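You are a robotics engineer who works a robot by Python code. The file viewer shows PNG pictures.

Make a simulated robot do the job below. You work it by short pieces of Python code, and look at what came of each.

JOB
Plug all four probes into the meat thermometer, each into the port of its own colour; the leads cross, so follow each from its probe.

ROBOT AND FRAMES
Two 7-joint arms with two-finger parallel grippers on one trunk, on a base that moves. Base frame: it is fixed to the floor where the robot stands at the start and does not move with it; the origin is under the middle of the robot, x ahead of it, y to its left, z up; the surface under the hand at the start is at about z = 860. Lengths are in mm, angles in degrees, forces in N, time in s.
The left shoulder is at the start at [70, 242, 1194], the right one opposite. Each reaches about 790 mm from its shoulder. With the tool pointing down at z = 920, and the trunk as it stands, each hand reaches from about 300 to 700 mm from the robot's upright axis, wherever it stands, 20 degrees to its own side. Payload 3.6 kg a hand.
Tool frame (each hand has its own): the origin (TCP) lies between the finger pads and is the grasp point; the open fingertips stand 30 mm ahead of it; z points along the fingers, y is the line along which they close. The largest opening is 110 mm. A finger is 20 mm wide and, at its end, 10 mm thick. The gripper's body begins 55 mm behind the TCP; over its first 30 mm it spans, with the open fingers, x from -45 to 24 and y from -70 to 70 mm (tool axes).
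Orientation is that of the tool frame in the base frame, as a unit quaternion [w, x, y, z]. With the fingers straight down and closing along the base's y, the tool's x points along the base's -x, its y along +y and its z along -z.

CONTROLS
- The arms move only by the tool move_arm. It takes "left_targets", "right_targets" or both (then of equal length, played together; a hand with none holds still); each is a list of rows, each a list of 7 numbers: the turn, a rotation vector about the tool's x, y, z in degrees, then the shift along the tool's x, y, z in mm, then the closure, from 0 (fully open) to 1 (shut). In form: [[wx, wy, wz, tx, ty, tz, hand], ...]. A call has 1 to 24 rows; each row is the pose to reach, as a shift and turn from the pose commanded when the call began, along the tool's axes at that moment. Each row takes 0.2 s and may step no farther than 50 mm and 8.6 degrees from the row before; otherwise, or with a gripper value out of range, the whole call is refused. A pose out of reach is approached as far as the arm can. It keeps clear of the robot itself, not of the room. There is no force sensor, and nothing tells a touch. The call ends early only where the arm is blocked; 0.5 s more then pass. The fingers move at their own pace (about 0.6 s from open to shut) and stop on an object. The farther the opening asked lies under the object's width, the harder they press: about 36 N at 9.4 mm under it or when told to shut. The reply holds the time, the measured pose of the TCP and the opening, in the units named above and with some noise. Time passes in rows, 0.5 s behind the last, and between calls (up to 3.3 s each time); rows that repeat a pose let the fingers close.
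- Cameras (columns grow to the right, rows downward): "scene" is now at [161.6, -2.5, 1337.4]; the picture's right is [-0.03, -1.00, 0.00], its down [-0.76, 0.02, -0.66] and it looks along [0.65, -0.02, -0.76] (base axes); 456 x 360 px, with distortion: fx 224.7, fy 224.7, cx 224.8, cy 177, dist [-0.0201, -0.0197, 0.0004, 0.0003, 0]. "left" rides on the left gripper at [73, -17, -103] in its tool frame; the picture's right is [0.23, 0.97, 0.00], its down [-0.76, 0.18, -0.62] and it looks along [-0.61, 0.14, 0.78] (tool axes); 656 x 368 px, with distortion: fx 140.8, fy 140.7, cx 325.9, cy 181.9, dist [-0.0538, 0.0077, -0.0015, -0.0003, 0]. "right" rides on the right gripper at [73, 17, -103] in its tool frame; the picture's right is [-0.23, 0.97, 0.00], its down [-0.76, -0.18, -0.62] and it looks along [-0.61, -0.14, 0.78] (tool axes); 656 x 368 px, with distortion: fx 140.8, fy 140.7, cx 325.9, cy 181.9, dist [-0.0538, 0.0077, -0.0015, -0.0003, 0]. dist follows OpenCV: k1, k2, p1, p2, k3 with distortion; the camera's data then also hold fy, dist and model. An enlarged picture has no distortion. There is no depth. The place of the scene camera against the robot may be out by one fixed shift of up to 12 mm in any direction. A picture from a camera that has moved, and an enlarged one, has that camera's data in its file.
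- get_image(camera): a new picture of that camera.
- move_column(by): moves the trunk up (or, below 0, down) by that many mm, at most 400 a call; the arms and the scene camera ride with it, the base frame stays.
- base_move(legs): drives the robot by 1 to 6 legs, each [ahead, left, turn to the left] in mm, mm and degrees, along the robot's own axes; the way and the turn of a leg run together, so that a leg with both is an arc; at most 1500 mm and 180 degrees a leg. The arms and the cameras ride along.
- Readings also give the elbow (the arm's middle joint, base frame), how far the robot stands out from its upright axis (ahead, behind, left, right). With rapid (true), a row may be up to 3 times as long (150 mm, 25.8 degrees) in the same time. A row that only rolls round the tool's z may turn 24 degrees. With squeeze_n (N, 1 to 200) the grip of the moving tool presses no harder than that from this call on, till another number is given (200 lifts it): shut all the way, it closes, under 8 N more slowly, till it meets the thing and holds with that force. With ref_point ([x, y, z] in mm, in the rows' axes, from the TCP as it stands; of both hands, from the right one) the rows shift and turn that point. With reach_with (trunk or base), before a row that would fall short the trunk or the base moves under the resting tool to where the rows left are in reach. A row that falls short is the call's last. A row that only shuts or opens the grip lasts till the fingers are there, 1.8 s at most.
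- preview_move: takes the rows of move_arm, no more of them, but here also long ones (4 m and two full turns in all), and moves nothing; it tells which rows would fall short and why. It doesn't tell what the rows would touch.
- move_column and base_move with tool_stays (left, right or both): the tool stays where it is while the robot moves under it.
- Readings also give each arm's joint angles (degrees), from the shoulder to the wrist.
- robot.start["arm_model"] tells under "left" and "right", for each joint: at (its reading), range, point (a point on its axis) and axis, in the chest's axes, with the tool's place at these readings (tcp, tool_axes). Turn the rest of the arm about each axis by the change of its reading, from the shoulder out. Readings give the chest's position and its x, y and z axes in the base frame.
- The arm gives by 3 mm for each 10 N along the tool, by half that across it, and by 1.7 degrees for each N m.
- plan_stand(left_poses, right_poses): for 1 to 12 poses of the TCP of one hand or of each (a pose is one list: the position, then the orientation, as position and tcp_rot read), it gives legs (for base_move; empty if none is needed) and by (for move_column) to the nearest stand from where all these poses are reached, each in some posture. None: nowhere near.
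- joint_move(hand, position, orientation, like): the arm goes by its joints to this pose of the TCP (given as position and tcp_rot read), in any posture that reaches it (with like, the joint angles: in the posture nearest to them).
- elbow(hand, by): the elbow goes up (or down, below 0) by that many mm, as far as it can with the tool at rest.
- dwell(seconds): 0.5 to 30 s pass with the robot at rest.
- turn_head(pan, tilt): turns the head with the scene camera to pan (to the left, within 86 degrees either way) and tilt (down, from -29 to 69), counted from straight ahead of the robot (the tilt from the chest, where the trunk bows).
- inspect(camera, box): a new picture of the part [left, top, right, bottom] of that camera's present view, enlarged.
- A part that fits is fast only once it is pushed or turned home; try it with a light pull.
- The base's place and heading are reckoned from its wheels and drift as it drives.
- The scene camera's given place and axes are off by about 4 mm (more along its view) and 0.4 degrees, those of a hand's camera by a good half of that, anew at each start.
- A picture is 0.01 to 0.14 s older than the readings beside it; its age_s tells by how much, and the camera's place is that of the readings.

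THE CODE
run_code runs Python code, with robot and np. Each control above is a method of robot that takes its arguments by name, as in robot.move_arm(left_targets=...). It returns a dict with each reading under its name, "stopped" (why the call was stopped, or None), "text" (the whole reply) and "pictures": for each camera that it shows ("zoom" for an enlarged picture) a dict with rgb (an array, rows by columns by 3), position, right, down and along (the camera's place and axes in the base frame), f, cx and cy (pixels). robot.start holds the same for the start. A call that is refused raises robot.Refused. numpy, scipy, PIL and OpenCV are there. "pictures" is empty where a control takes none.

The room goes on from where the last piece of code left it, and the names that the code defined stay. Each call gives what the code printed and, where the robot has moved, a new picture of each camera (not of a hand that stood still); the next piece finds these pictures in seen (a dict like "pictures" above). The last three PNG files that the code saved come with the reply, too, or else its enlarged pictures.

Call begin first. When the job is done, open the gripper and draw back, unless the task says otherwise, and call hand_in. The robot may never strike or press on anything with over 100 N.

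Request:
begin()

```text
The code runs in /workdir/runs/start0.
time: 0.0
left_position: [372.3, 178.5, 1205.9]
left_tcp_rot: [0.002, -0.003, 1.0, -0.001]
left_gripper_width: 109.9
left_joint angles: [150.6, 42.4, -112.8, 116.0, 163.9, -107.2, 99.6]
left_elbow: [226.1, 429.0, 1384.0]
right_position: [420.7, -223.3, 1213.4]
right_tcp_rot: [-0.001, 0.0, 1.0, -0.001]
right_gripper_width: 110.1
right_joint angles: [134.3, 47.4, -97.1, 106.1, -106.4, 127.8, -165.3]
right_elbow: [259.8, -451.7, 1327.2]
trunk travel left (down, up): [-310.0, 453.0]
robot x, y, heading: [-1.8, -1.1, 0.0]
stands out: [475.0, 270.0, 503.0, 519.0]
chest position: [50.3, -0.2, 1197.0]
chest axes: [[0.9902, 0.0, -0.1393], [0.0, 1.0, 0.0], [0.1393, 0.0, 0.9902]]
head pan, tilt: [-1.6, 49.0]
at 0 s; pictures: scene, right, left
```

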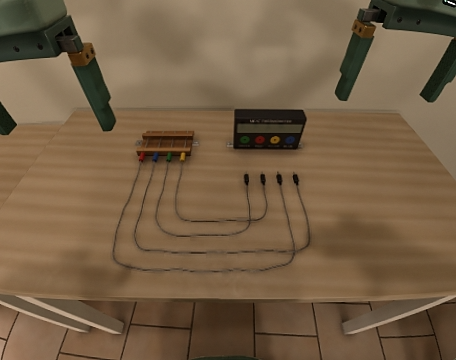

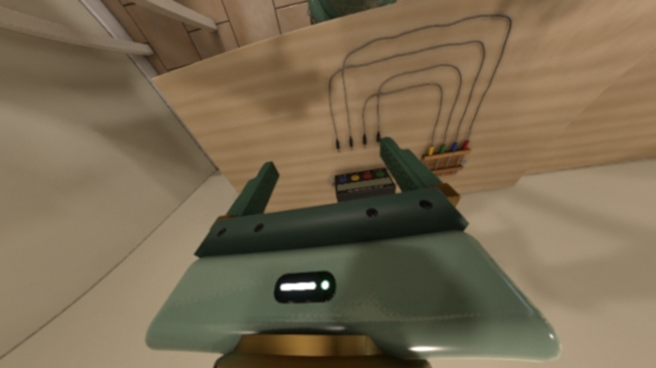

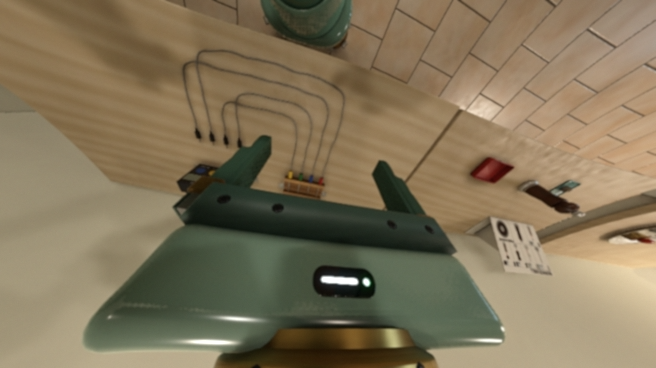

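```python
from PIL import Image
import cv2
print(robot.start.keys())
print(robot.start["arm_model"])
def sv(p,name,s=1):
    im=Image.fromarray(np.asarray(p['rgb']).astype(np.uint8))
    if s!=1: im=im.resize((int(im.width*s),int(im.height*s)),Image.LANCZOS)
    im.save(name)
r=robot.inspect(camera='scene',box=[100,100,330,285]); z0=r['pictures']['zoom']; print(r['text']); print({k:v for k,v in z0.items() if k!='rgb'}, z0['rgb'].shape)
sv(z0,'a.png')
r=robot.inspect(camera='scene',box=[220,100,320,195]); z1=r['pictures']['zoom']; sv(z1,'b.png')
r=robot.inspect(camera='scene',box=[120,115,210,185]); z2=r['pictures']['zoom']; sv(z2,'c.png')
```

```text
dict_keys(['stopped', 'text', 'time', 'left_position', 'left_tcp_rot', 'left_gripper_width', 'left_joint angles', 'left_elbow', 'right_position', 'right_tcp_rot', 'right_gripper_width', 'right_joint angles', 'right_elbow', 'trunk travel left (down, up)', 'robot x, y, heading', 'stands out', 'chest position', 'chest axes', 'head pan, tilt', 'pictures', 'arm_model'])
{'left': {'at': [150.63, 42.36, -112.79, 115.99, 163.86, -107.17, 99.62], 'range': [[-66.0, 170.0], [-23.0, 147.0], [-147.0, 147.0], [2.0, 144.0], [-164.0, 164.0], [-164.0, 164.0], [-172.0, 172.0]], 'point': [[19.4, 173.7, 0.2], [19.4, 241.7, 0.2], [53.3, 304.8, 60.5], [151.1, 432.1, 211.4], [207.4, 357.4, 235.9], [289.3, 179.6, 242.5], [297.2, 179.5, 188.1]], 'axis': [[0.0, -1.0, 0.0], [-0.8717, 0.0, 0.4901], [-0.3621, -0.6737, -0.6441], [0.6758, 0.2862, -0.6793], [-0.4184, 0.9077, -0.0338], [-0.9174, 0.142, 0.3717], [-0.1439, 0.0022, 0.9896]], 'slides': [False, False, False, False, False, False, False], 'tcp': [316.6, 179.2, 54.5], 'tool_axes': [[-0.9896, -0.0044, -0.1439], [-0.004, 1.0, -0.0028], [0.1439, -0.0022, -0.9896]]}, 'right': {'at': [134.32, 47.39, -97.06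, 106.08, -106.35, 127.82, -165.3], 'range': [[-66.0, 170.0], [-23.0, 147.0], [-147.0, 147.0], [2.0, 144.0], [-164.0, 164.0], [-164.0, 164.0], [-172.0, 172.0]], 'point': [[19.4, -173.7, 0.2], [19.4, -241.7, 0.2], [64.7, -310.6, 44.5], [188.2, -451.7, 160.2], [248.2, -388.6, 202.2], [336.4, -222.3, 256.1], [344.0, -222.3, 201.6]], 'axis': [[0.0, -1.0, 0.0], [0.699, 0.0, -0.7151], [0.4842, -0.7359, 0.4733], [-0.629, 0.0832, 0.7729], [0.4503, 0.8494, 0.275], [-0.1479, 0.8375, -0.526], [0.1394, -0.0001, -0.9902]], 'slides': [False, False, False, False, False, False, False], 'tcp': [362.8, -222.3, 67.9], 'tool_axes': [[-0.9902, 0.0001, -0.1394], [0.0001, 1.0, -0.0001], [0.1394, -0.0001, -0.9902]]}}
1.91 times; it has an f, cx and cy of its own
{'position': array([ 161.6,   -2.5, 1337.4]), 'right': array([-0.0287, -0.9996,  0.    ]), 'down': array([-0.7553,  0.0217, -0.6551]), 'along': array([ 0.6548, -0.0188, -0.7556]), 'f': 430.1, 'cx': 247.6, 'cy': 149.3, 'age_s': 0.039} (360, 456, 3)
at 0 s; pictures: a.png, b.png, c.png
```

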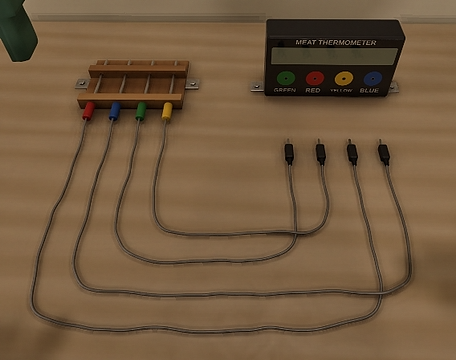

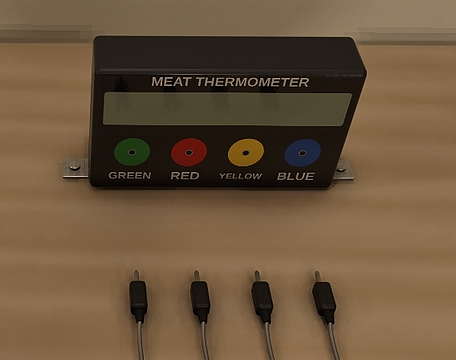

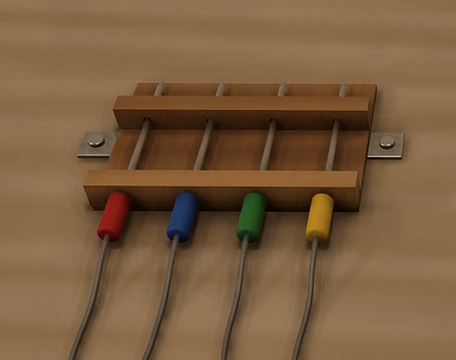

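```python
r=robot.inspect(camera='scene',box=[215,190,291,250]); z3=r['pictures']['zoom']; sv(z3,'a.png',2)
r=robot.inspect(camera='scene',box=[255,220,331,280]); z4=r['pictures']['zoom']; sv(z4,'b.png',2)
r=robot.inspect(camera='scene',box=[100,150,250,280]); z5=r['pictures']['zoom']; sv(z5,'c.png',2)
for z in (z1,z2,z3): print({k:v for k,v in z.items() if k!='rgb'}, z['rgb'].shape)
for c in robot.start['pictures']: print(c,{k:v for k,v in robot.start['pictures'][c].items() if k!='rgb'})
```

```text
{'position': array([ 161.6,   -2.5, 1337.4]), 'right': array([-0.0287, -0.9996,  0.    ]), 'down': array([-0.7553,  0.0217, -0.6551]), 'along': array([ 0.6548, -0.0188, -0.7556]), 'f': 844.2, 'cx': 56.7, 'cy': 291.6, 'age_s': 0.039} (360, 456, 3)
{'position': array([ 161.6,   -2.5, 1337.4]), 'right': array([-0.0287, -0.9996,  0.    ]), 'down': array([-0.7553,  0.0217, -0.6551]), 'along': array([ 0.6548, -0.0188, -0.7556]), 'f': 1127.3, 'cx': 530.3, 'cy': 316.7, 'age_s': 0.039} (360, 456, 3)
{'position': array([ 161.6,   -2.5, 1337.4]), 'right': array([-0.0287, -0.9996,  0.    ]), 'down': array([-0.7553,  0.0217, -0.6551]), 'along': array([ 0.6548, -0.0188, -0.7556]), 'f': 1340.7, 'cx': 58.7, 'cy': -77.9, 'age_s': 0.039} (360, 456, 3)
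scene {'position': array([ 161.6,   -2.5, 1337.4]), 'right': array([-0.0287, -0.9996,  0.    ]), 'down': array([-0.7553,  0.0217, -0.6551]), 'along': array([ 0.6548, -0.0188, -0.7556]), 'f': 224.7, 'cx': 224.8, 'cy': 177.0, 'fy': 224.7, 'dist': array([-0.0201, -0.0197,  0.0004,  0.0003,  0.    ]), 'model': 'radial', 'age_s': 0.039}
right {'position': array([ 347. , -204.9, 1316. ]), 'right': array([2.268e-01, 9.739e-01, 4.000e-04]), 'down': array([ 0.7613, -0.1774,  0.6237]), 'along': array([ 0.6076, -0.1412, -0.7816]), 'f': 140.8, 'cx': 325.9, 'cy': 181.9, 'fy': 140.7, 'dist': array([-0.0538,  0.0077, -0.0015, -0.0003,  0.    ]), 'model': 'radial', 'age_s': 0.02}
left {'position': array([ 297.6,  162.1, 1308. ]), 'right': array([-0.2317,  0.9727, -0.0037]), 'down': array([0.7578, 0.1829, 0.6264]), 'along': array([ 0.6099,  0.1423, -0.7795]), 'f': 140.8, 'cx': 325.9, 'cy': 181.9, 'fy': 140.7, 'dist': array([-0.0538,  0.0077, -0.0015, -0.0003,  0.    ]), 'model': 'radial', 'age_s': 0.018}
at 0 s; pictures: a.png, b.png, c.png
```

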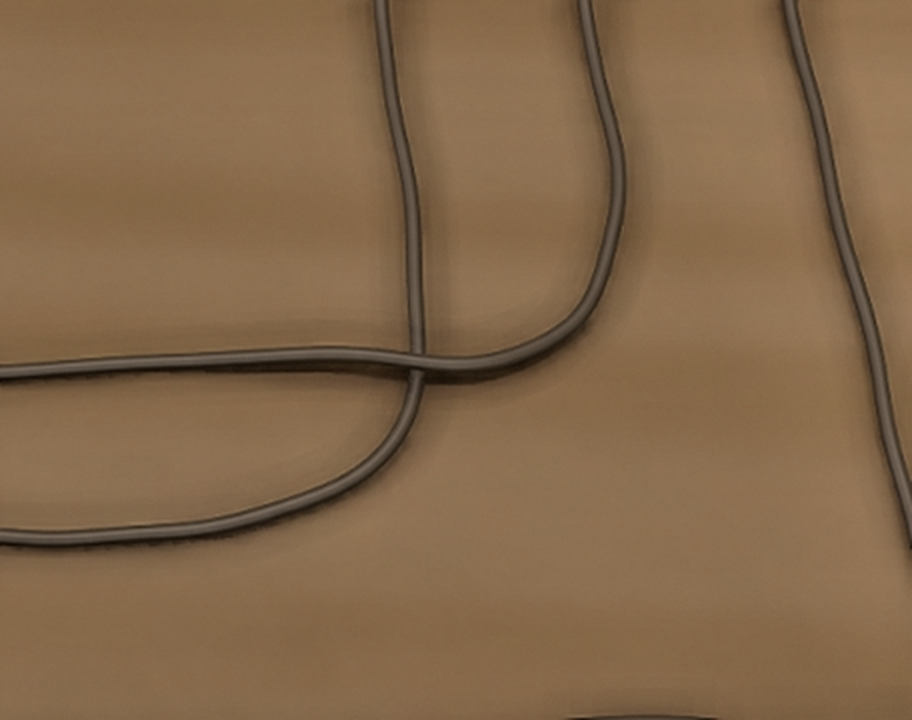

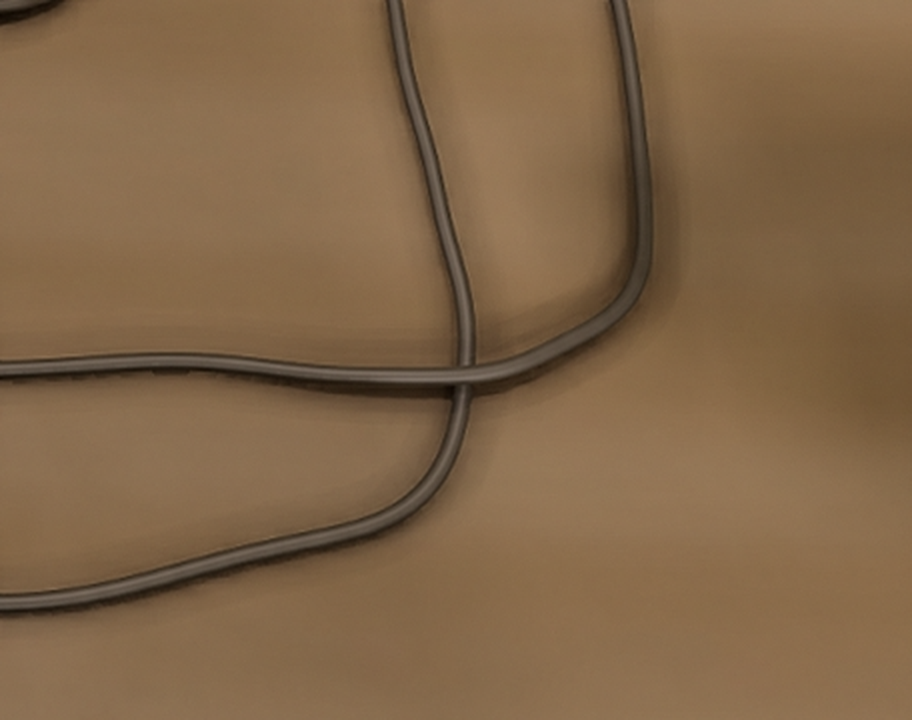

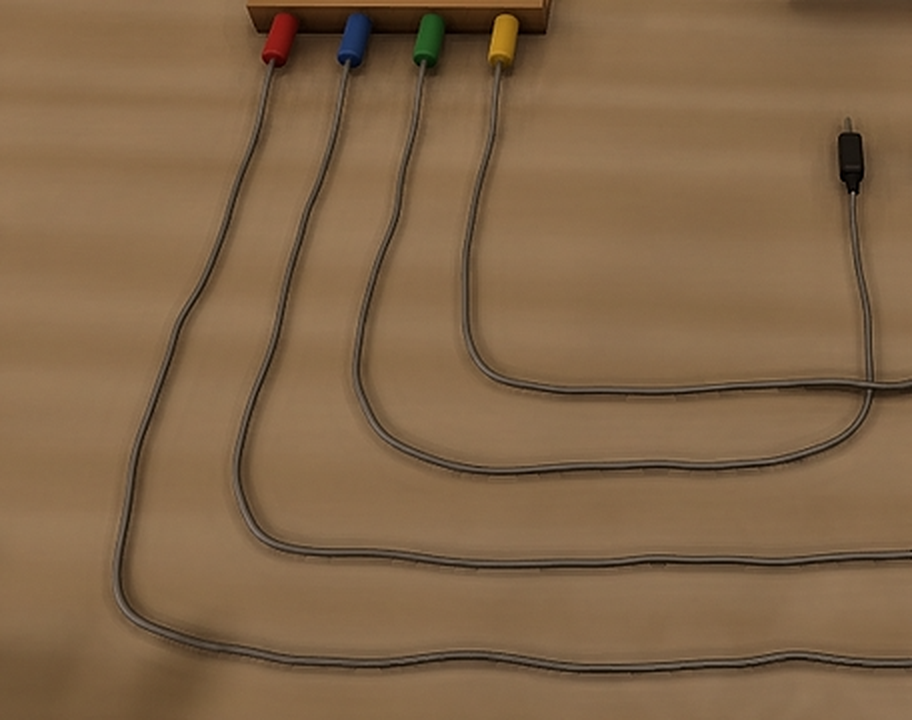

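```python
from scipy.spatial.transform import Rotation as Rot
np.set_printoptions(precision=2,suppress=True,linewidth=160)
def ray(p,u,v):
    if 'dist' in p and p['dist'] is not None and np.any(p['dist']):
        K=np.array([[p['f'],0,p['cx']],[0,p.get('fy',p['f']),p['cy']],[0,0,1]])
        x,y=cv2.undistortPointsIter(np.array([[[u,v]]],float),K,np.array(p['dist']),None,None,(3,100,1e-9))[0,0]
    else:
        x=(u-p['cx'])/p['f']; y=(v-p['cy'])/p.get('fy',p['f'])
    d=np.array(p['along'])+x*np.array(p['right'])+y*np.array(p['down'])
    return np.array(p['position'],float),d/np.linalg.norm(d)
def onz(p,u,v,z):
    o,d=ray(p,u,v); return o+d*(z-o[2])/d[2]
def onx(p,u,v,x):
    o,d=ray(p,u,v); return o+d*(x-o[0])/d[0]
def proj(p,P):
    q=np.array(P,float)-p['position']; c=np.array([q@p['right'],q@p['down'],q@p['along']])
    if 'dist' in p and p['dist'] is not None and np.any(p['dist']):
        K=np.array([[p['f'],0,p['cx']],[0,p.get('fy',p['f']),p['cy']],[0,0,1]])
        return cv2.projectPoints(c[None],np.zeros(3),np.zeros(3),K,np.array(p['dist']))[0][0,0]
    return np.array([p['cx']+p['f']*c[0]/c[2],p['cy']+p['f']*c[1]/c[2]])
def tri(obs):
    A=np.zeros((3,3));b=np.zeros(3);rs=[]
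    for p,u,v in obs:
        o,d=ray(p,u,v);M=np.eye(3)-np.outer(d,d);A+=M;b+=M@o;rs.append((o,M))
    P=np.linalg.solve(A,b)
    return P,[float(np.round(np.linalg.norm(M@(P-o)),2)) for o,M in rs]
for n,(u,v) in dict(bl=(91,188),br=(333,188),scr1=(73,164),scr2=(342,166)).items(): print(n,onz(z1,u,v,860))
for n,(u,v) in dict(g=(132,152),r=(189,152),y=(246,152),b=(303,152),tl=(92,73),tr=(364,74)).items(): print(n,onx(z1,u,v,onz(z1,91,188,860)[0]))
for n,(u,v) in dict(t1=(136,270),f1=(137,282),b1=(138,313),e1=(139,322),t2=(196,270),f2=(198,282),b2=(201,313),t3=(256,270),f3=(259,282),b3=(264,313),t4=(317,270),f4=(321,282),b4=(327,313)).items(): print(n,onz(z1,u,v,865))
s0=robot.start['pictures']['scene']
print(onz(s0,228,299,860),onz(s0,228,109,860))
```

```text
bl [689.28 -46.39 860.  ]
br [ 683.47 -248.99  860.  ]
scr1 [720.31 -32.59 860.  ]
scr2 [ 711.06 -263.53  860.  ]
g [689.28 -78.24 897.9 ]
r [ 689.28 -124.37  896.8 ]
y [ 689.28 -170.74  895.7 ]
b [ 689.28 -217.33  894.59]
tl [689.28 -43.65 973.28]
tr [ 689.28 -246.68  968.39]
t1 [590.9  -74.91 865.  ]
f1 [578.76 -74.56 865.  ]
b1 [548.77 -72.56 865.  ]
e1 [540.4  -72.51 865.  ]
t2 [ 589.6  -120.34  865.  ]
f2 [ 577.45 -120.17  865.  ]
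b2 [ 547.46 -118.19  865.  ]
t3 [ 588.29 -165.76  865.  ]
f3 [ 576.14 -165.78  865.  ]
b3 [ 546.15 -163.83  865.  ]
t4 [ 586.97 -211.94  865.  ]
f4 [ 574.81 -212.13  865.  ]
b4 [ 544.84 -209.46  865.  ]
[265.05 -11.58 860.  ] [919.01 -36.47 860.  ]
at 0 s; pictures: none, as the robot has not moved
```

```python
last=robot.start
def q2R(q): return Rot.from_quat([q[1],q[2],q[3],q[0]]).as_matrix()
def R2q(R):
    q=Rot.from_matrix(R).as_quat(); return [float(q[3]),float(q[0]),float(q[1]),float(q[2])]
def RT(tilt,yaw=0,roll=0):
    t=np.radians(tilt)
    R=np.array([[-np.cos(t),0,np.sin(t)],[0,1,0],[-np.sin(t),0,-np.cos(t)]])
    return Rot.from_euler('z',yaw,degrees=True).as_matrix()@R@Rot.from_euler('z',roll,degrees=True).as_matrix()
def meas(h,r=None):
    r=r or last
    return np.array(r[h+'_position'],float),q2R(r[h+'_tcp_rot'])
cmd={h:list(meas(h)) for h in('left','right')}
grip={'left':0.0,'right':0.0}
def mkrows(h,P,R,g,step=35,astep=6,n=None,hold=0):
    P0,R0=cmd[h]
    t=R0.T@(np.array(P,float)-P0); w=Rot.from_matrix(R0.T@R).as_rotvec(degrees=True)
    if n is None: n=max(1,int(np.ceil(max(np.linalg.norm(t)/step,np.linalg.norm(w)/astep))))
    rows=[[*map(float,w*(i/n)),*map(float,t*(i/n)),float(g)] for i in range(1,n+1)]
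    return rows+[rows[-1]]*hold
def show(h,r=None):
    r=r or last
    P,R=meas(h,r); Pc,Rc=cmd[h]
    print(h,'pos',P,'err',P-Pc,'rot err',Rot.from_matrix(R@Rc.T).as_rotvec(degrees=True),'w',r[h+'_gripper_width'],'stopped',r['stopped'])
def go(h,P=None,R=None,g=None,step=35,astep=6,n=None,hold=0,quiet=False,**kw):
    global last
    if P is None:P=cmd[h][0]
    if R is None:R=cmd[h][1]
    if g is None:g=grip[h]
    rows=mkrows(h,P,R,g,step,astep,n,hold)
    assert len(rows)<=24,len(rows)
    last=robot.move_arm(**{h+'_targets':rows},**kw)
    cmd[h]=[np.array(P,float),R]; grip[h]=g
    if not quiet or last['stopped']: show(h)
    if last['stopped']: print(last['text'])
    return last
def prev(h,P,R):
    r=robot.preview_move(**{h+'_targets':mkrows(h,P,R,grip[h])}); print(r['text'])
prev('right',[540,-145,990],RT(25,-1.6))
prev('right',[655,-78,920],RT(25,-1.6))
prev('right',[548,-73,890],RT(25,-1.6))
prev('right',[655,-217,920],RT(25,-1.6))
```

```text
every row is in reach
every row is in reach
every row is in reach
every row is in reach
at 0 s; pictures: scene
```

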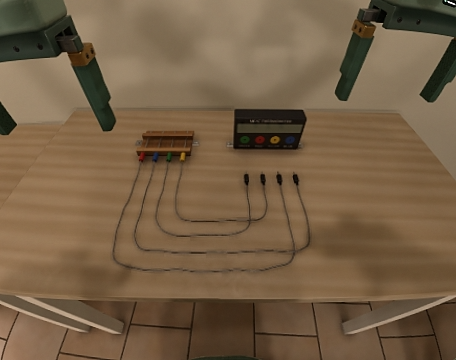

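```python
r=go('right',[540,-145,1000],RT(25,-1.6),g=0.0)
print(r['text'])
```

```text
right pos [ 538.9 -145.9 1000.4] err [-1.1 -0.9  0.4] rot err [-0.02 -0.18  0.07] w 110.1 stopped None
time: 2.2
left_position: [372.2, 178.2, 1206.2]
left_tcp_rot: [0.002, -0.003, 1.0, -0.001]
left_gripper_width: 109.9
left_joint angles: [150.6, 42.3, -112.8, 115.9, 163.9, -107.2, 99.6]
left_elbow: [226.1, 429.0, 1384.0]
right_position: [538.9, -145.9, 1000.4]
right_tcp_rot: [0.218, 0.013, 0.976, -0.003]
right_gripper_width: 110.1
right_joint angles: [104.0, 36.1, -101.4, 107.9, -138.8, 88.9, -128.2]
right_elbow: [336.0, -402.6, 1216.3]
right joints allow a turn about the tool's z of: [320.0, -60.0]
trunk travel left (down, up): [-310.0, 453.0]
robot x, y, heading: [-1.8, -1.1, 0.0]
stands out: [562.0, 270.0, 503.0, 468.0]
chest position: [50.0, -0.3, 1197.1]
chest axes: [[0.9903, 0.0, -0.1391], [0.0, 1.0, 0.0001], [0.1391, -0.0001, 0.9903]]
head pan, tilt: [-1.6, 49.0]
at 2 s; pictures: scene, right
```

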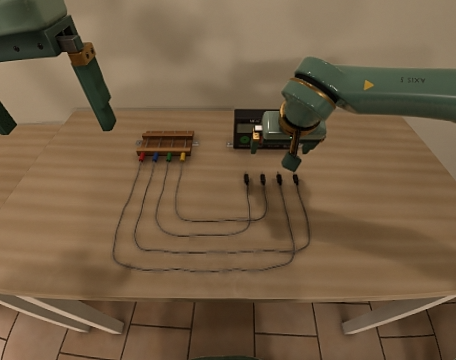

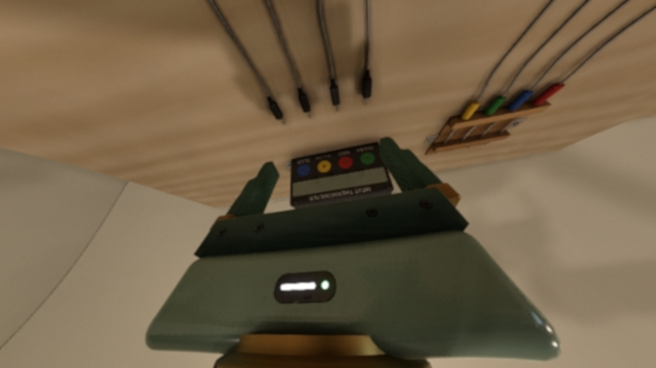

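```python
def zoom(cam,box,name=None,s=1):
    r=robot.inspect(camera=cam,box=[int(round(b)) for b in box]); z=r['pictures']['zoom']
    if name: sv(z,name,s)
    return z
def zat(cam,P,name=None,s=1,k=6):
    p=robot.get_image(camera=cam)['pictures'][cam]
    H,W=p['rgb'].shape[:2]; u,v=proj(p,P); w=W/k/2;h=H/k/2
    u=np.clip(u,w,W-w);v=np.clip(v,h,H-h)
    return zoom(cam,[u-w,v-h,u+w,v+h],name,s)
a1=zoom('right',[265,66,385,133],'a.png',2)
a2=zoom('right',[280,135,400,202],'b.png',2)
print({k:v for k,v in a1.items() if k!='rgb'},a1['rgb'].shape)
```

```text
{'position': array([ 429.4, -127.1, 1062.7]), 'right': array([0.23, 0.97, 0.1 ]), 'down': array([ 0.42, -0.19,  0.89]), 'along': array([ 0.88, -0.16, -0.45]), 'f': 733.8, 'cx': 332.4, 'cy': 628.9, 'age_s': 0.045} (373, 656, 3)
at 2 s; pictures: a.png, b.png
```

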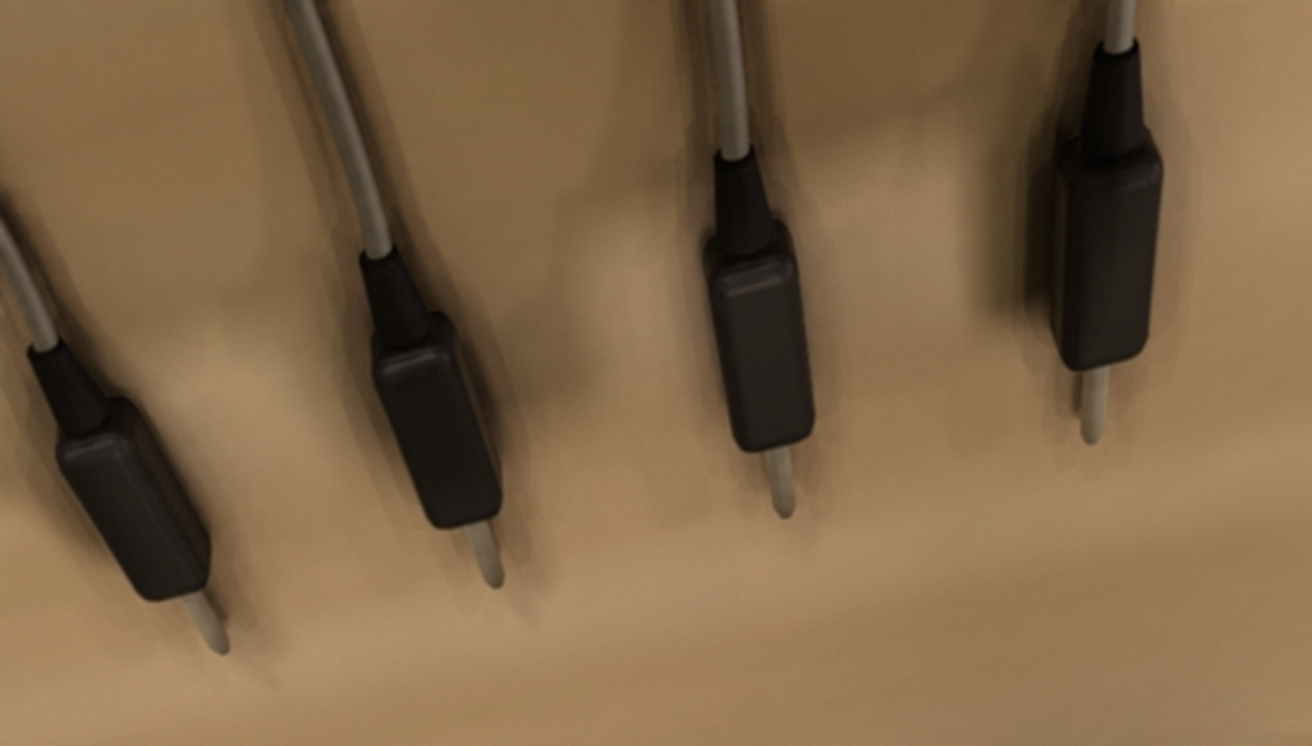

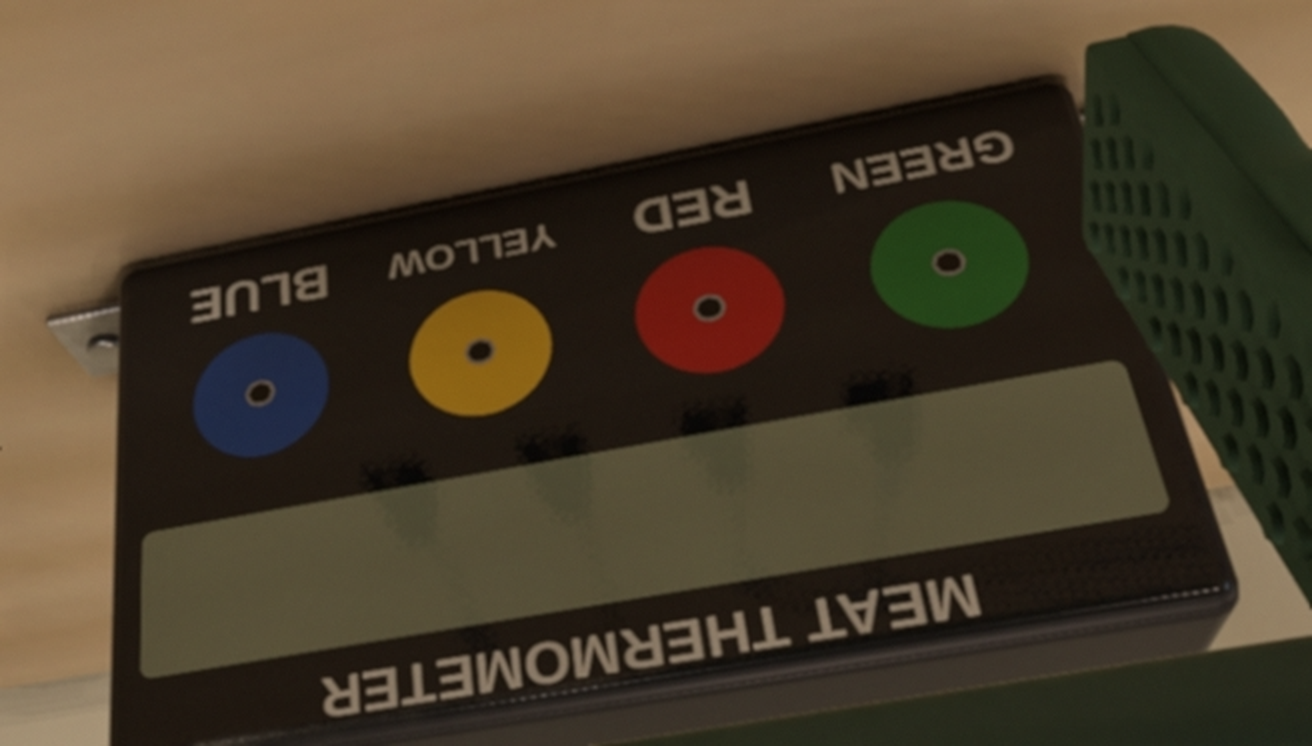

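```python
from scipy import ndimage as ni
def findports(z,verbose=False):
    im=z['rgb'].astype(np.uint8); hsv=cv2.cvtColor(cv2.GaussianBlur(im,(0,0),0.7),cv2.COLOR_RGB2HSV).astype(int)
    H,S,V=hsv[...,0],hsv[...,1],hsv[...,2]
    ms={'g':(H>42)&(H<75)&(S>120)&(V>45),'r':((H<7)|(H>172))&(S>170)&(V>60),'y':(H>17)&(H<28)&(S>185)&(V>90),'b':(H>100)&(H<125)&(S>100)&(V>45)}
    out={}
    for k,m in ms.items():
        lab,n=ni.label(m); best=None
        for i in range(1,n+1):
            c=lab==i
            if c.sum()<250: continue
            f=ni.binary_fill_holes(c); hole=f&~c
            l2,n2=ni.label(hole)
            if n2==0: continue
            sz=ni.sum(hole,l2,range(1,n2+1)); j=int(np.argmax(sz))+1; ratio=sz[j-1]/f.sum()
            cy,cx=ni.center_of_mass(l2==j); fy,fx=ni.center_of_mass(f)
            if 0.02<ratio<0.12 and np.hypot(cx-fx,cy-fy)<0.08*np.sqrt(f.sum()):
                best=(cx,cy,fx,fy,ratio)
        if best: out[k]=best[:2]
        if verbose: print(k,best)
    return out
print(findports(a2,True)); print(findports(z1,True))
views=[dict(h='right',pose=meas('right'),plugs=a1,ports=a2)]
def zbox(cam,pts,margin=8):
    p=robot.get_image(camera=cam)['pictures'][cam]; H,W=p['rgb'].shape[:2]
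    uv=np.array([proj(p,P) for P in pts]); lo=uv.min(0)-margin; hi=uv.max(0)+margin
    c=(lo+hi)/2; k=min(6,W/(hi[0]-lo[0]),H/(hi[1]-lo[1])); w=W/k/2;h=H/k/2
    u=np.clip(c[0],w,W-w);v=np.clip(c[1],h,H-h)
    return zoom(cam,[u-w,v-h,u+w,v+h])
PL=[[590,-75,865],[535,-72,865],[587,-212,865],[532,-208,865]]
PO=[[688,-60,880],[688,-60,915],[684,-235,880],[684,-235,915]]
for P,R in [([600,-80,990],RT(20,-20)),([590,-220,990],RT(20,20)),([560,-145,950],RT(30,-1.6))]:
    go('right',P,R,hold=2)
    views.append(dict(h='right',pose=meas('right'),plugs=zbox('right',PL),ports=zbox('right',PO)))
    print(findports(views[-1]['ports']))
for i,n in zip((1,2,3),'abc'):
    v=views[i]; Image.fromarray(np.vstack([v['plugs']['rgb'],v['ports']['rgb']]).astype(np.uint8)).resize((1312,2*(v['plugs']['rgb'].shape[0]+v['ports']['rgb'].shape[0])),Image.LANCZOS).save(n+'.png')
    print(v['plugs']['rgb'].shape,v['ports']['rgb'].shape)
```

```text
g (np.float64(474.0194174757282), np.float64(130.77184466019418), np.float64(474.36242981112815), np.float64(131.92470648289944), np.float64(0.05257784583971414))
r (np.float64(354.3155080213904), np.float64(153.48128342245988), np.float64(354.4498809838667), np.float64(154.62761174292515), np.float64(0.04945781539275324))
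y (np.float64(239.56989247311827), np.float64(175.31182795698925), np.float64(239.8743440233236), np.float64(176.33848396501458), np.float64(0.05422740524781341))
b (np.float64(129.675799086758), np.float64(196.05479452054794), np.float64(129.9165029469548), np.float64(197.22822527832352), np.float64(0.07170923379174853))
{'g': (np.float64(474.0194174757282), np.float64(130.77184466019418)), 'r': (np.float64(354.3155080213904), np.float64(153.48128342245988)), 'y': (np.float64(239.56989247311827), np.float64(175.31182795698925)), 'b': (np.float64(129.675799086758), np.float64(196.05479452054794))}
g (np.float64(131.625), np.float64(151.725), np.float64(131.6865671641791), np.float64(151.280868385346), np.float64(0.054274084124830396))
r (np.float64(188.57142857142858), np.float64(152.22857142857143), np.float64(188.5452229299363), np.float64(151.6764331210191), np.float64(0.044585987261146494))
y (np.float64(245.57142857142858), np.float64(152.54761904761904), np.float64(245.3953488372093), np.float64(151.9389534883721), np.float64(0.061046511627906974))
b (np.float64(302.01785714285717), np.float64(152.92857142857142), np.float64(302.20402298850576), np.float64(152.2744252873563), np.float64(0.08045977011494253))
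{'g': (np.float64(131.625), np.float64(151.725)), 'r': (np.float64(188.57142857142858), np.float64(152.22857142857143)), 'y': (np.float64(245.57142857142858), np.float64(152.54761904761904)), 'b': (np.float64(302.01785714285717), np.float64(152.92857142857142))}
right pos [599.  -79.  990.2] err [-1.   1.   0.2] rot err [-0.15 -0.08  0.21] w 110.1 stopped None
{'g': (np.float64(471.5104166666667), np.float64(110.71527777777777)), 'r': (np.float64(339.66812227074234), np.float64(168.24454148471617)), 'y': (np.float64(225.50480769230768), np.float64(218.1778846153846)), 'b': (np.float64(125.57798165137615), np.float64(261.64220183486236))}
right pos [ 588.7 -218.2  988.6] err [-1.3  1.8 -1.4] rot err [ 0.37 -0.16 -0.07] w 110.1 stopped None
{'r': (np.float64(405.0962343096234), np.float64(180.69874476987448)), 'y': (np.float64(266.01067615658366), np.float64(174.05693950177937)), 'b': (np.float64(117.60277777777777), np.float64(167.11944444444444))}
right pos [ 557.5 -142.3  949.7] err [-2.5  2.7 -0.3] rot err [ 0.03 -0.27 -0.29] w 110.1 stopped None
{'g': (np.float64(521.586592178771), np.float64(136.43296089385476)), 'r': (np.float64(368.7295597484277), np.float64(164.72012578616352)), 'y': (np.float64(223.47923322683707), np.float64(191.3003194888179)), 'b': (np.float64(85.43023255813954), np.float64(216.70058139534885))}
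(373, 656, 3) (373, 656, 3)
(373, 656, 3) (373, 656, 3)
(373, 656, 3) (373, 656, 3)
at 7 s; pictures: scene, right, a.png, b.png, c.png
```

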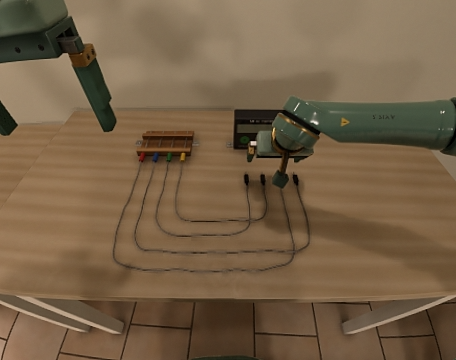

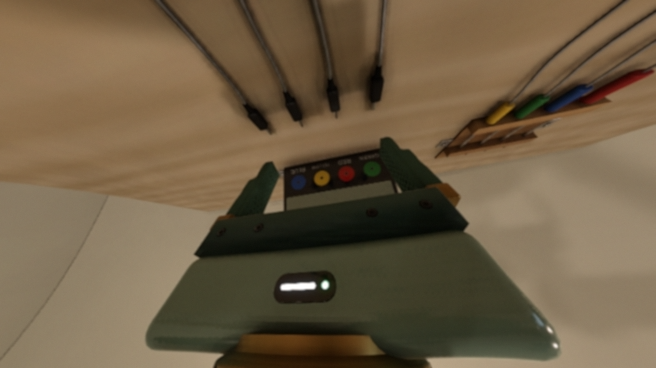

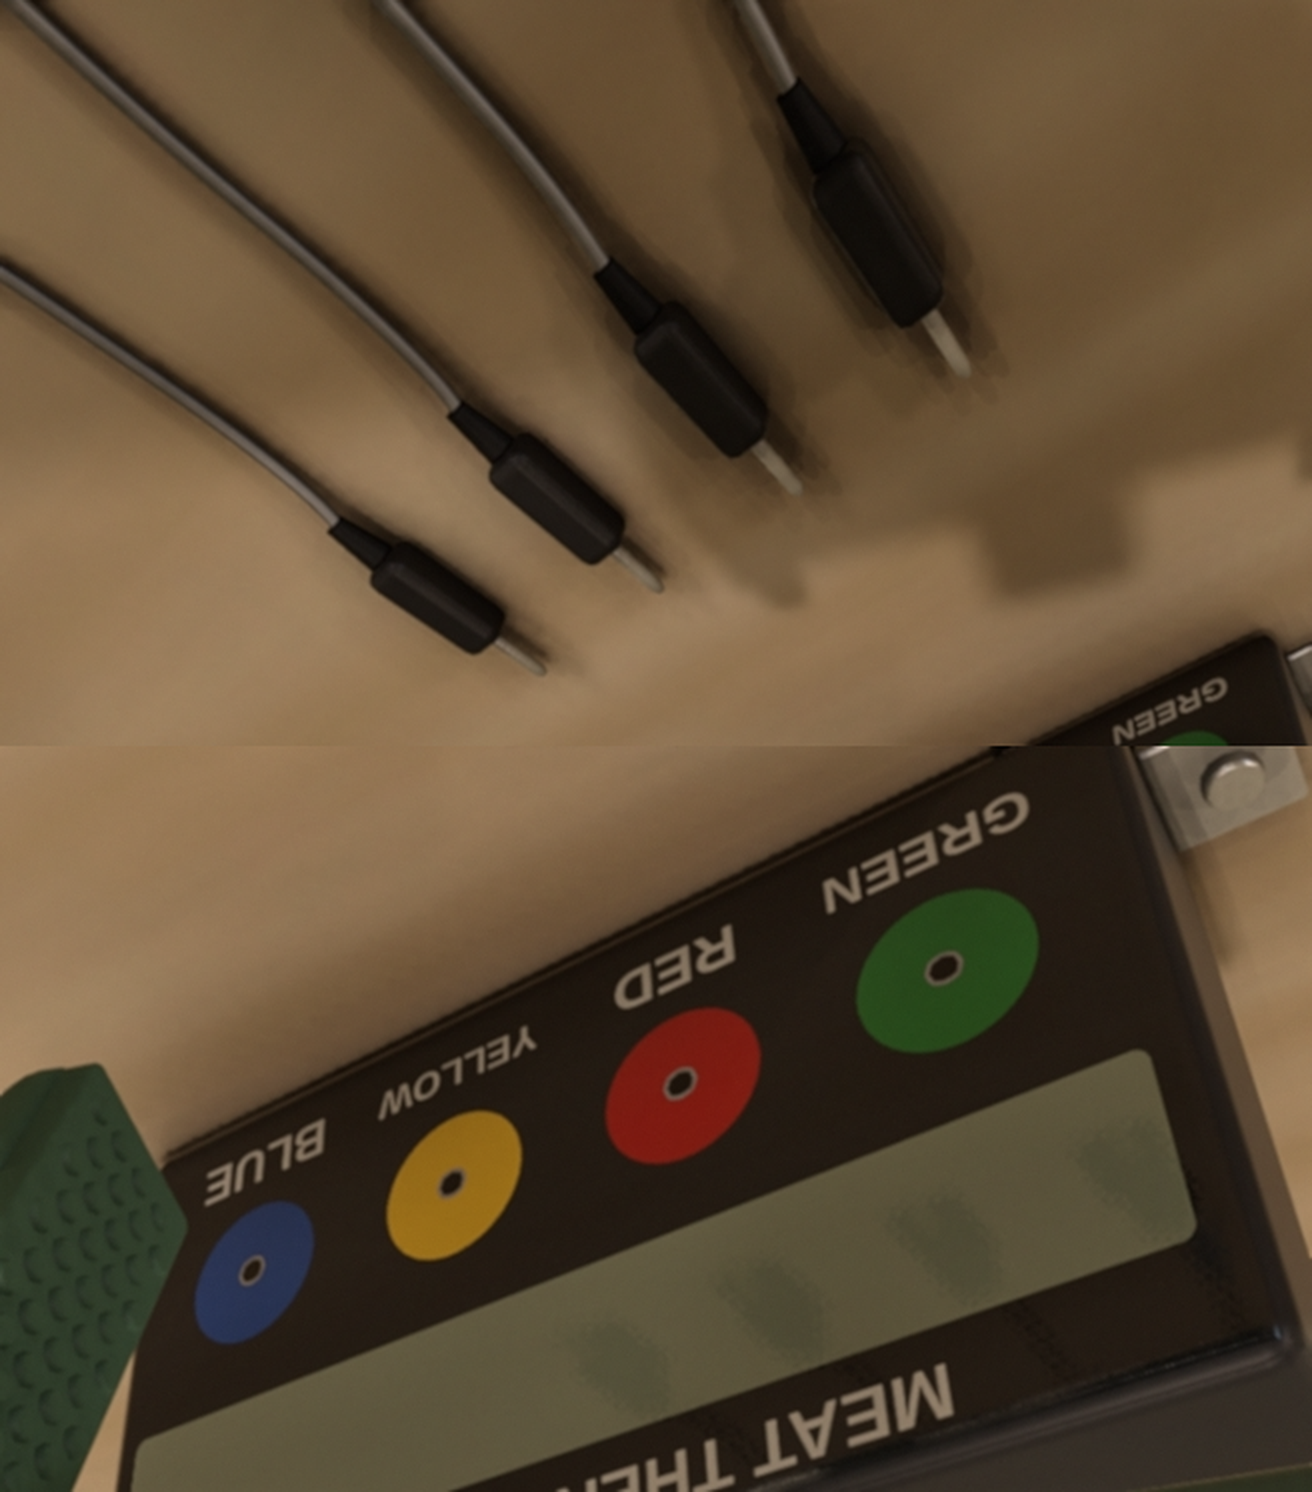

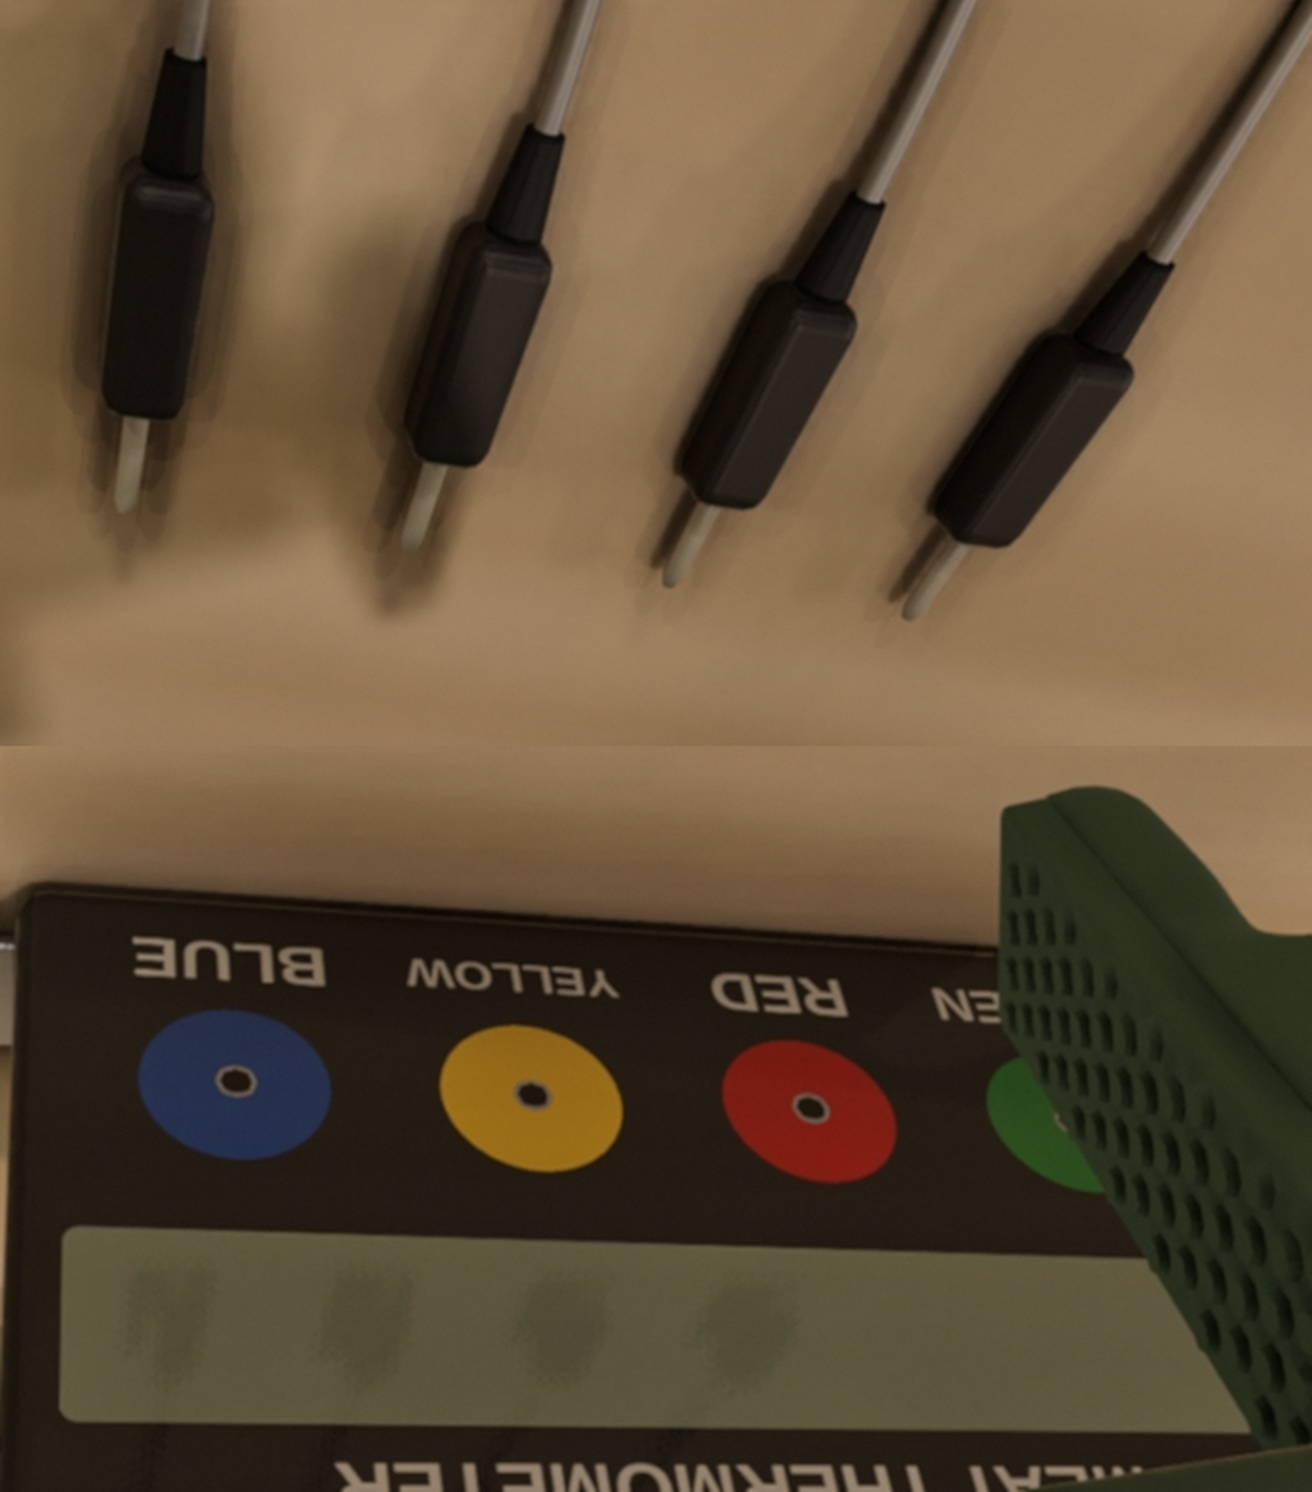

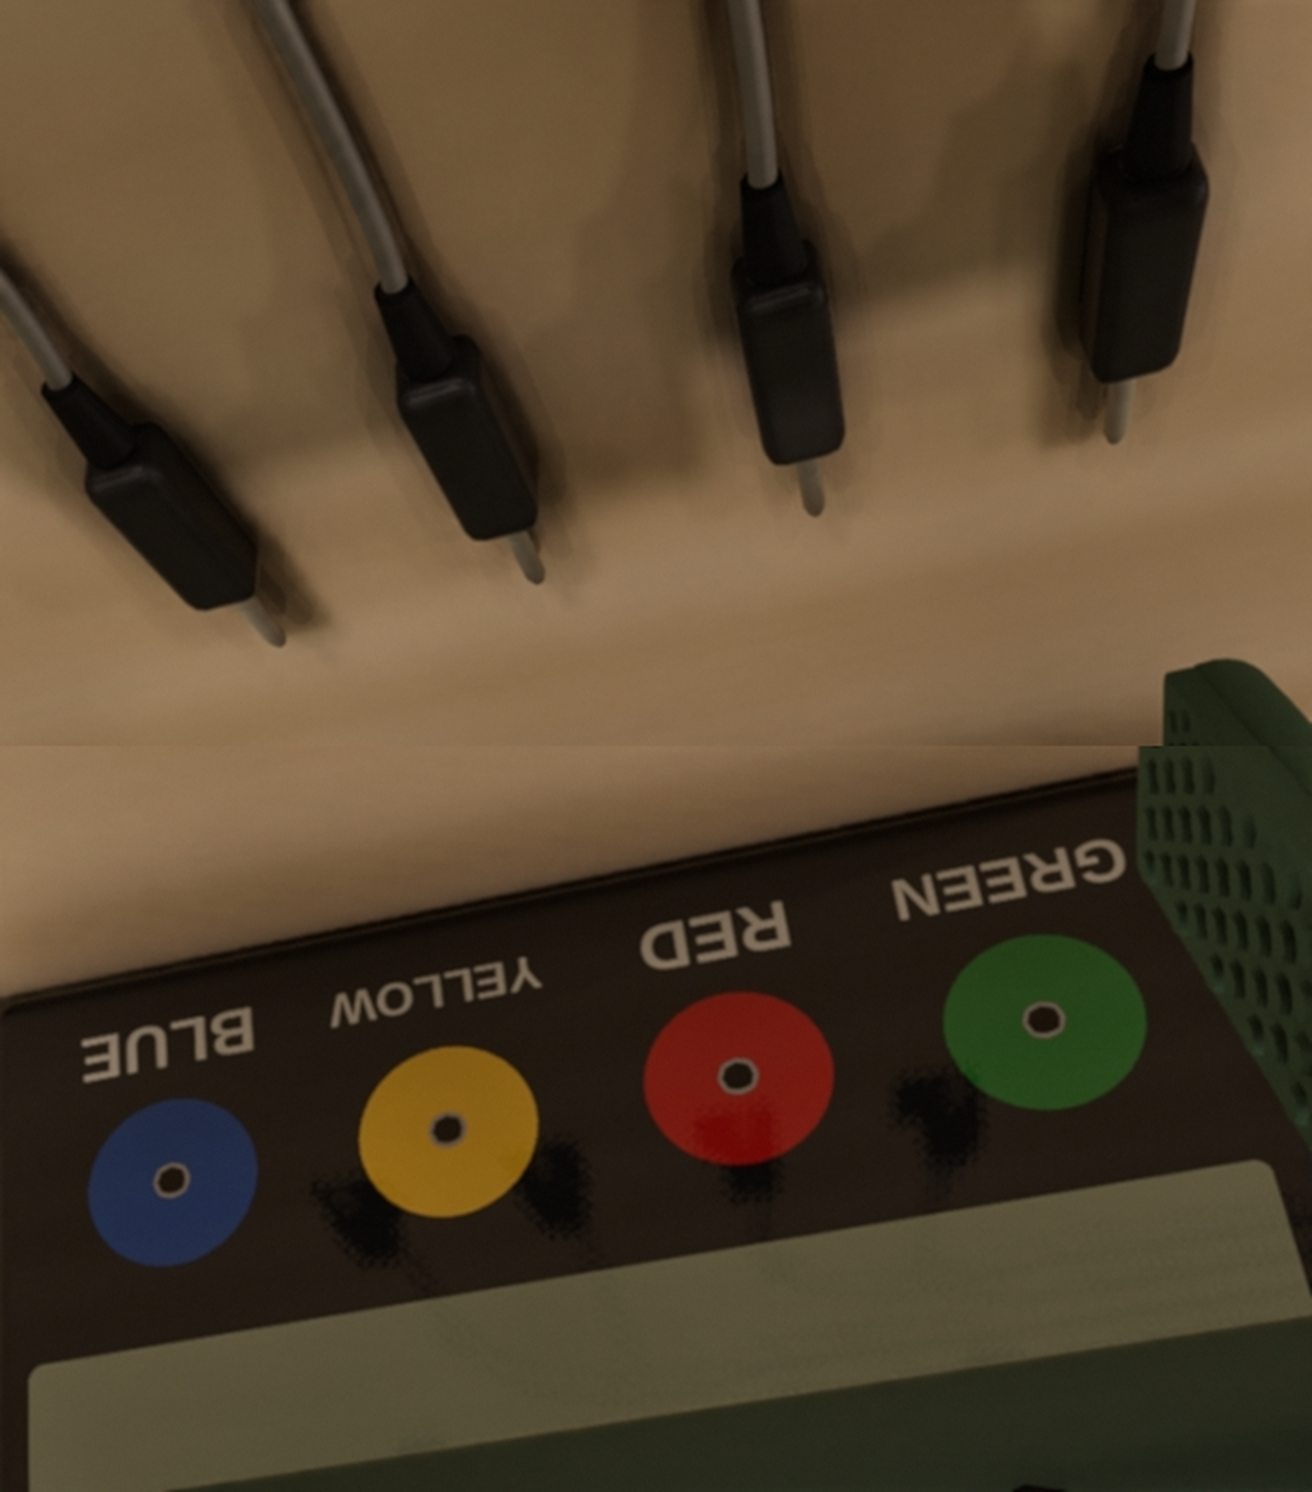

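```python
def h2(U,V,s=2): return ((U+.5)/s-.5,(V+.5)/s-.5)
tips=[[(1092,440),(784,514),(494,583),(219,650)],[(964,372),(797,489),(658,587),(541,670)],[(910,614),(670,582),(411,544),(125,508)],[(1115,438),(814,511),(536,578),(279,640)]]
boots=[[(1117,46),(734,153),(378,254),(45,346)],[(789,87),(602,265),(454,408),(335,523)],[(1158,259),(870,198),(546,130),(187,54)],[(1170,62),(761,181),(394,286),(58,386)]]
OBS=[]
for i,v in enumerate(views):
    for j in range(4):
        OBS.append(('right',i,v['plugs'],'t%d'%j,h2(*tips[i][j])))
        OBS.append(('right',i,v['plugs'],'b%d'%j,h2(*boots[i][j])))
    for k,uv in findports(v['ports']).items(): OBS.append(('right',i,v['ports'],k,uv))
PT={}
for k in ['t0','t1','t2','t3','b0','b1','b2','b3','g','r','y','b']:
    P,res=tri([(o[2],*o[4]) for o in OBS if o[3]==k]); PT[k]=P; print(k,P,res)
for j in range(4):
    d=PT['t%d'%j]-PT['b%d'%j]; print(j,np.linalg.norm(d),np.degrees(np.arctan2(d[1],d[0])),np.degrees(np.arcsin(d[2]/np.linalg.norm(d))))
d=PT['g']-PT['b']; print(d,np.degrees(np.arctan2(-d[0],d[1])))
for v in views:
    P,R=v['pose']
    for z in (v['plugs'],v['ports']): print(R.T@(z['position']-P),R.T@z['along']*100)
```

```text
t0 [582.19 -77.97 864.63] [1.42, 0.86, 0.91, 0.41]
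t1 [ 580.65 -123.7   864.32] [1.49, 1.04, 0.9, 0.51]
t2 [ 578.9  -169.24  864.12] [1.5, 1.05, 0.88, 0.49]
t3 [ 577.82 -215.05  863.37] [1.58, 0.9, 0.76, 0.42]
b0 [532.62 -76.04 864.16] [1.4, 0.94, 1.07, 0.43]
b1 [ 530.92 -121.84  864.37] [1.31, 1.04, 1.02, 0.53]
b2 [ 529.51 -167.53  863.99] [1.24, 0.84, 0.8, 0.41]
b3 [ 528.1  -213.22  863.61] [1.08, 1.05, 0.81, 0.44]
g [683.64 -81.4  896.23] [0.71, 0.3, 0.53]
r [ 679.39 -126.95  897.85] [1.3, 0.72, 0.99, 0.57]
y [ 678.05 -172.75  897.48] [1.21, 0.64, 0.95, 0.63]
b [ 676.77 -218.61  897.06] [1.06, 0.5, 0.88, 0.62]
0 49.603607422596816 -2.2374669714657838 0.5415904597719406
1 49.767202928961346 -2.1418158031152847 -0.0538652758320982
2 49.422024157990535 -1.9871181092856518 0.14484041949263185
3 49.74514098856354 -2.107210714261271 -0.2691692811309215
[  6.87 137.21  -0.83] -2.86567292105934
[  73.     15.86 -103.17] [-60.68 -14.1   78.23]
[  73.     15.86 -103.17] [-60.68 -14.1   78.23]
[  71.93   18.36 -103.2 ] [-60.55 -14.29  78.3 ]
[  71.93   18.36 -103.2 ] [-60.55 -14.29  78.3 ]
[  72.51   16.25 -103.57] [-60.75 -14.19  78.16]
[  72.51   16.25 -103.57] [-60.75 -14.19  78.16]
[  71.76   16.   -102.19] [-60.46 -14.02  78.42]
[  71.76   16.   -102.19] [-60.46 -14.02  78.42]
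at 7 s; pictures: none, as the robot has not moved
```

```python
Ps=[];Cs=[];Rs=[];U=[]
for i in range(8):
    r=robot.dwell(seconds=0.5); last=r
    P,R=meas('right'); Ps.append(P); Rs.append(Rot.from_matrix(R@cmd['right'][1].T).as_rotvec(degrees=True))
    rr=robot.inspect(camera='right',box=[280,145,390,207]); z=rr['pictures']['zoom']; Cs.append(z['position'])
    U.append(np.array(list(findports(z).values())).ravel())
print(rr.keys()); print(r['text'])
print(np.array(Ps)); print(np.array(Rs)); print(np.array(Cs)); print(np.array(U))
```

```text
dict_keys(['stopped', 'text', '5.90 times; it has an f, cx and cy of its own', 'pictures'])
time: 11.1
left_position: [372.5, 178.4, 1205.9]
left_tcp_rot: [0.002, -0.003, 1.0, -0.001]
left_gripper_width: 109.9
left_joint angles: [150.4, 42.3, -112.8, 116.0, 163.7, -107.0, 99.6]
left_elbow: [231.8, 432.1, 1385.5]
right_position: [558.4, -143.5, 951.7]
right_tcp_rot: [0.26, 0.015, 0.966, -0.004]
right_gripper_width: 110.1
right_joint angles: [95.5, 34.6, -101.5, 104.5, -149.9, 83.9, -123.5]
right_elbow: [342.4, -395.1, 1179.7]
trunk travel left (down, up): [-310.0, 453.0]
robot x, y, heading: [-1.8, -1.1, 0.0]
stands out: [584.0, 270.0, 503.0, 462.0]
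chest position: [50.7, -0.6, 1198.7]
chest axes: [[0.9904, 0.0, -0.1384], [0.0, 1.0, 0.0], [0.1384, 0.0, 0.9904]]
head pan, tilt: [-1.6, 49.0]
[[ 557.5 -142.3  949.8]
 [ 557.5 -142.3  949.8]
 [ 558.5 -143.5  951.7]
 [ 558.5 -143.5  951.7]
 [ 558.4 -143.5  951.7]
 [ 558.4 -143.5  951.7]
 [ 558.4 -143.5  951.7]
 [ 558.4 -143.5  951.7]]
[[ 0.   -0.13 -0.18]
 [ 0.   -0.13 -0.18]
 [ 0.   -0.13 -0.18]
 [ 0.   -0.13 -0.18]
 [ 0.   -0.13 -0.18]
 [ 0.   -0.13 -0.18]
 [ 0.   -0.13 -0.18]
 [ 0.   -0.13 -0.18]]
[[ 444.5 -122.9 1002.4]
 [ 444.5 -122.9 1002.4]
 [ 444.  -122.9 1002.9]
 [ 444.  -122.9 1002.9]
 [ 444.  -122.9 1002.8]
 [ 444.  -122.9 1002.9]
 [ 444.  -122.9 1002.9]
 [ 444.  -122.9 1002.8]]
[[545.95 142.77 392.9  170.88 247.47 197.61 109.12 223.02]
 [546.07 142.65 393.   170.86 247.63 197.44 109.26 222.9 ]
 [545.46 141.96 392.78 169.9  247.74 196.71 109.8  221.86]
 [545.56 142.06 392.97 170.07 247.77 196.78 109.86 221.94]
 [545.49 142.06 392.78 170.19 247.72 196.87 109.72 222.06]
 [545.36 142.11 392.79 170.08 247.78 196.83 109.64 222.06]
 [545.46 142.03 392.83 170.1  247.75 196.82 109.68 222.06]
 [545.51 142.13 392.82 170.11 247.82 196.86 109.66 222.07]]
at 11 s; pictures: scene, 044_zoom.png, 046_zoom.png, 048_zoom.png
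```

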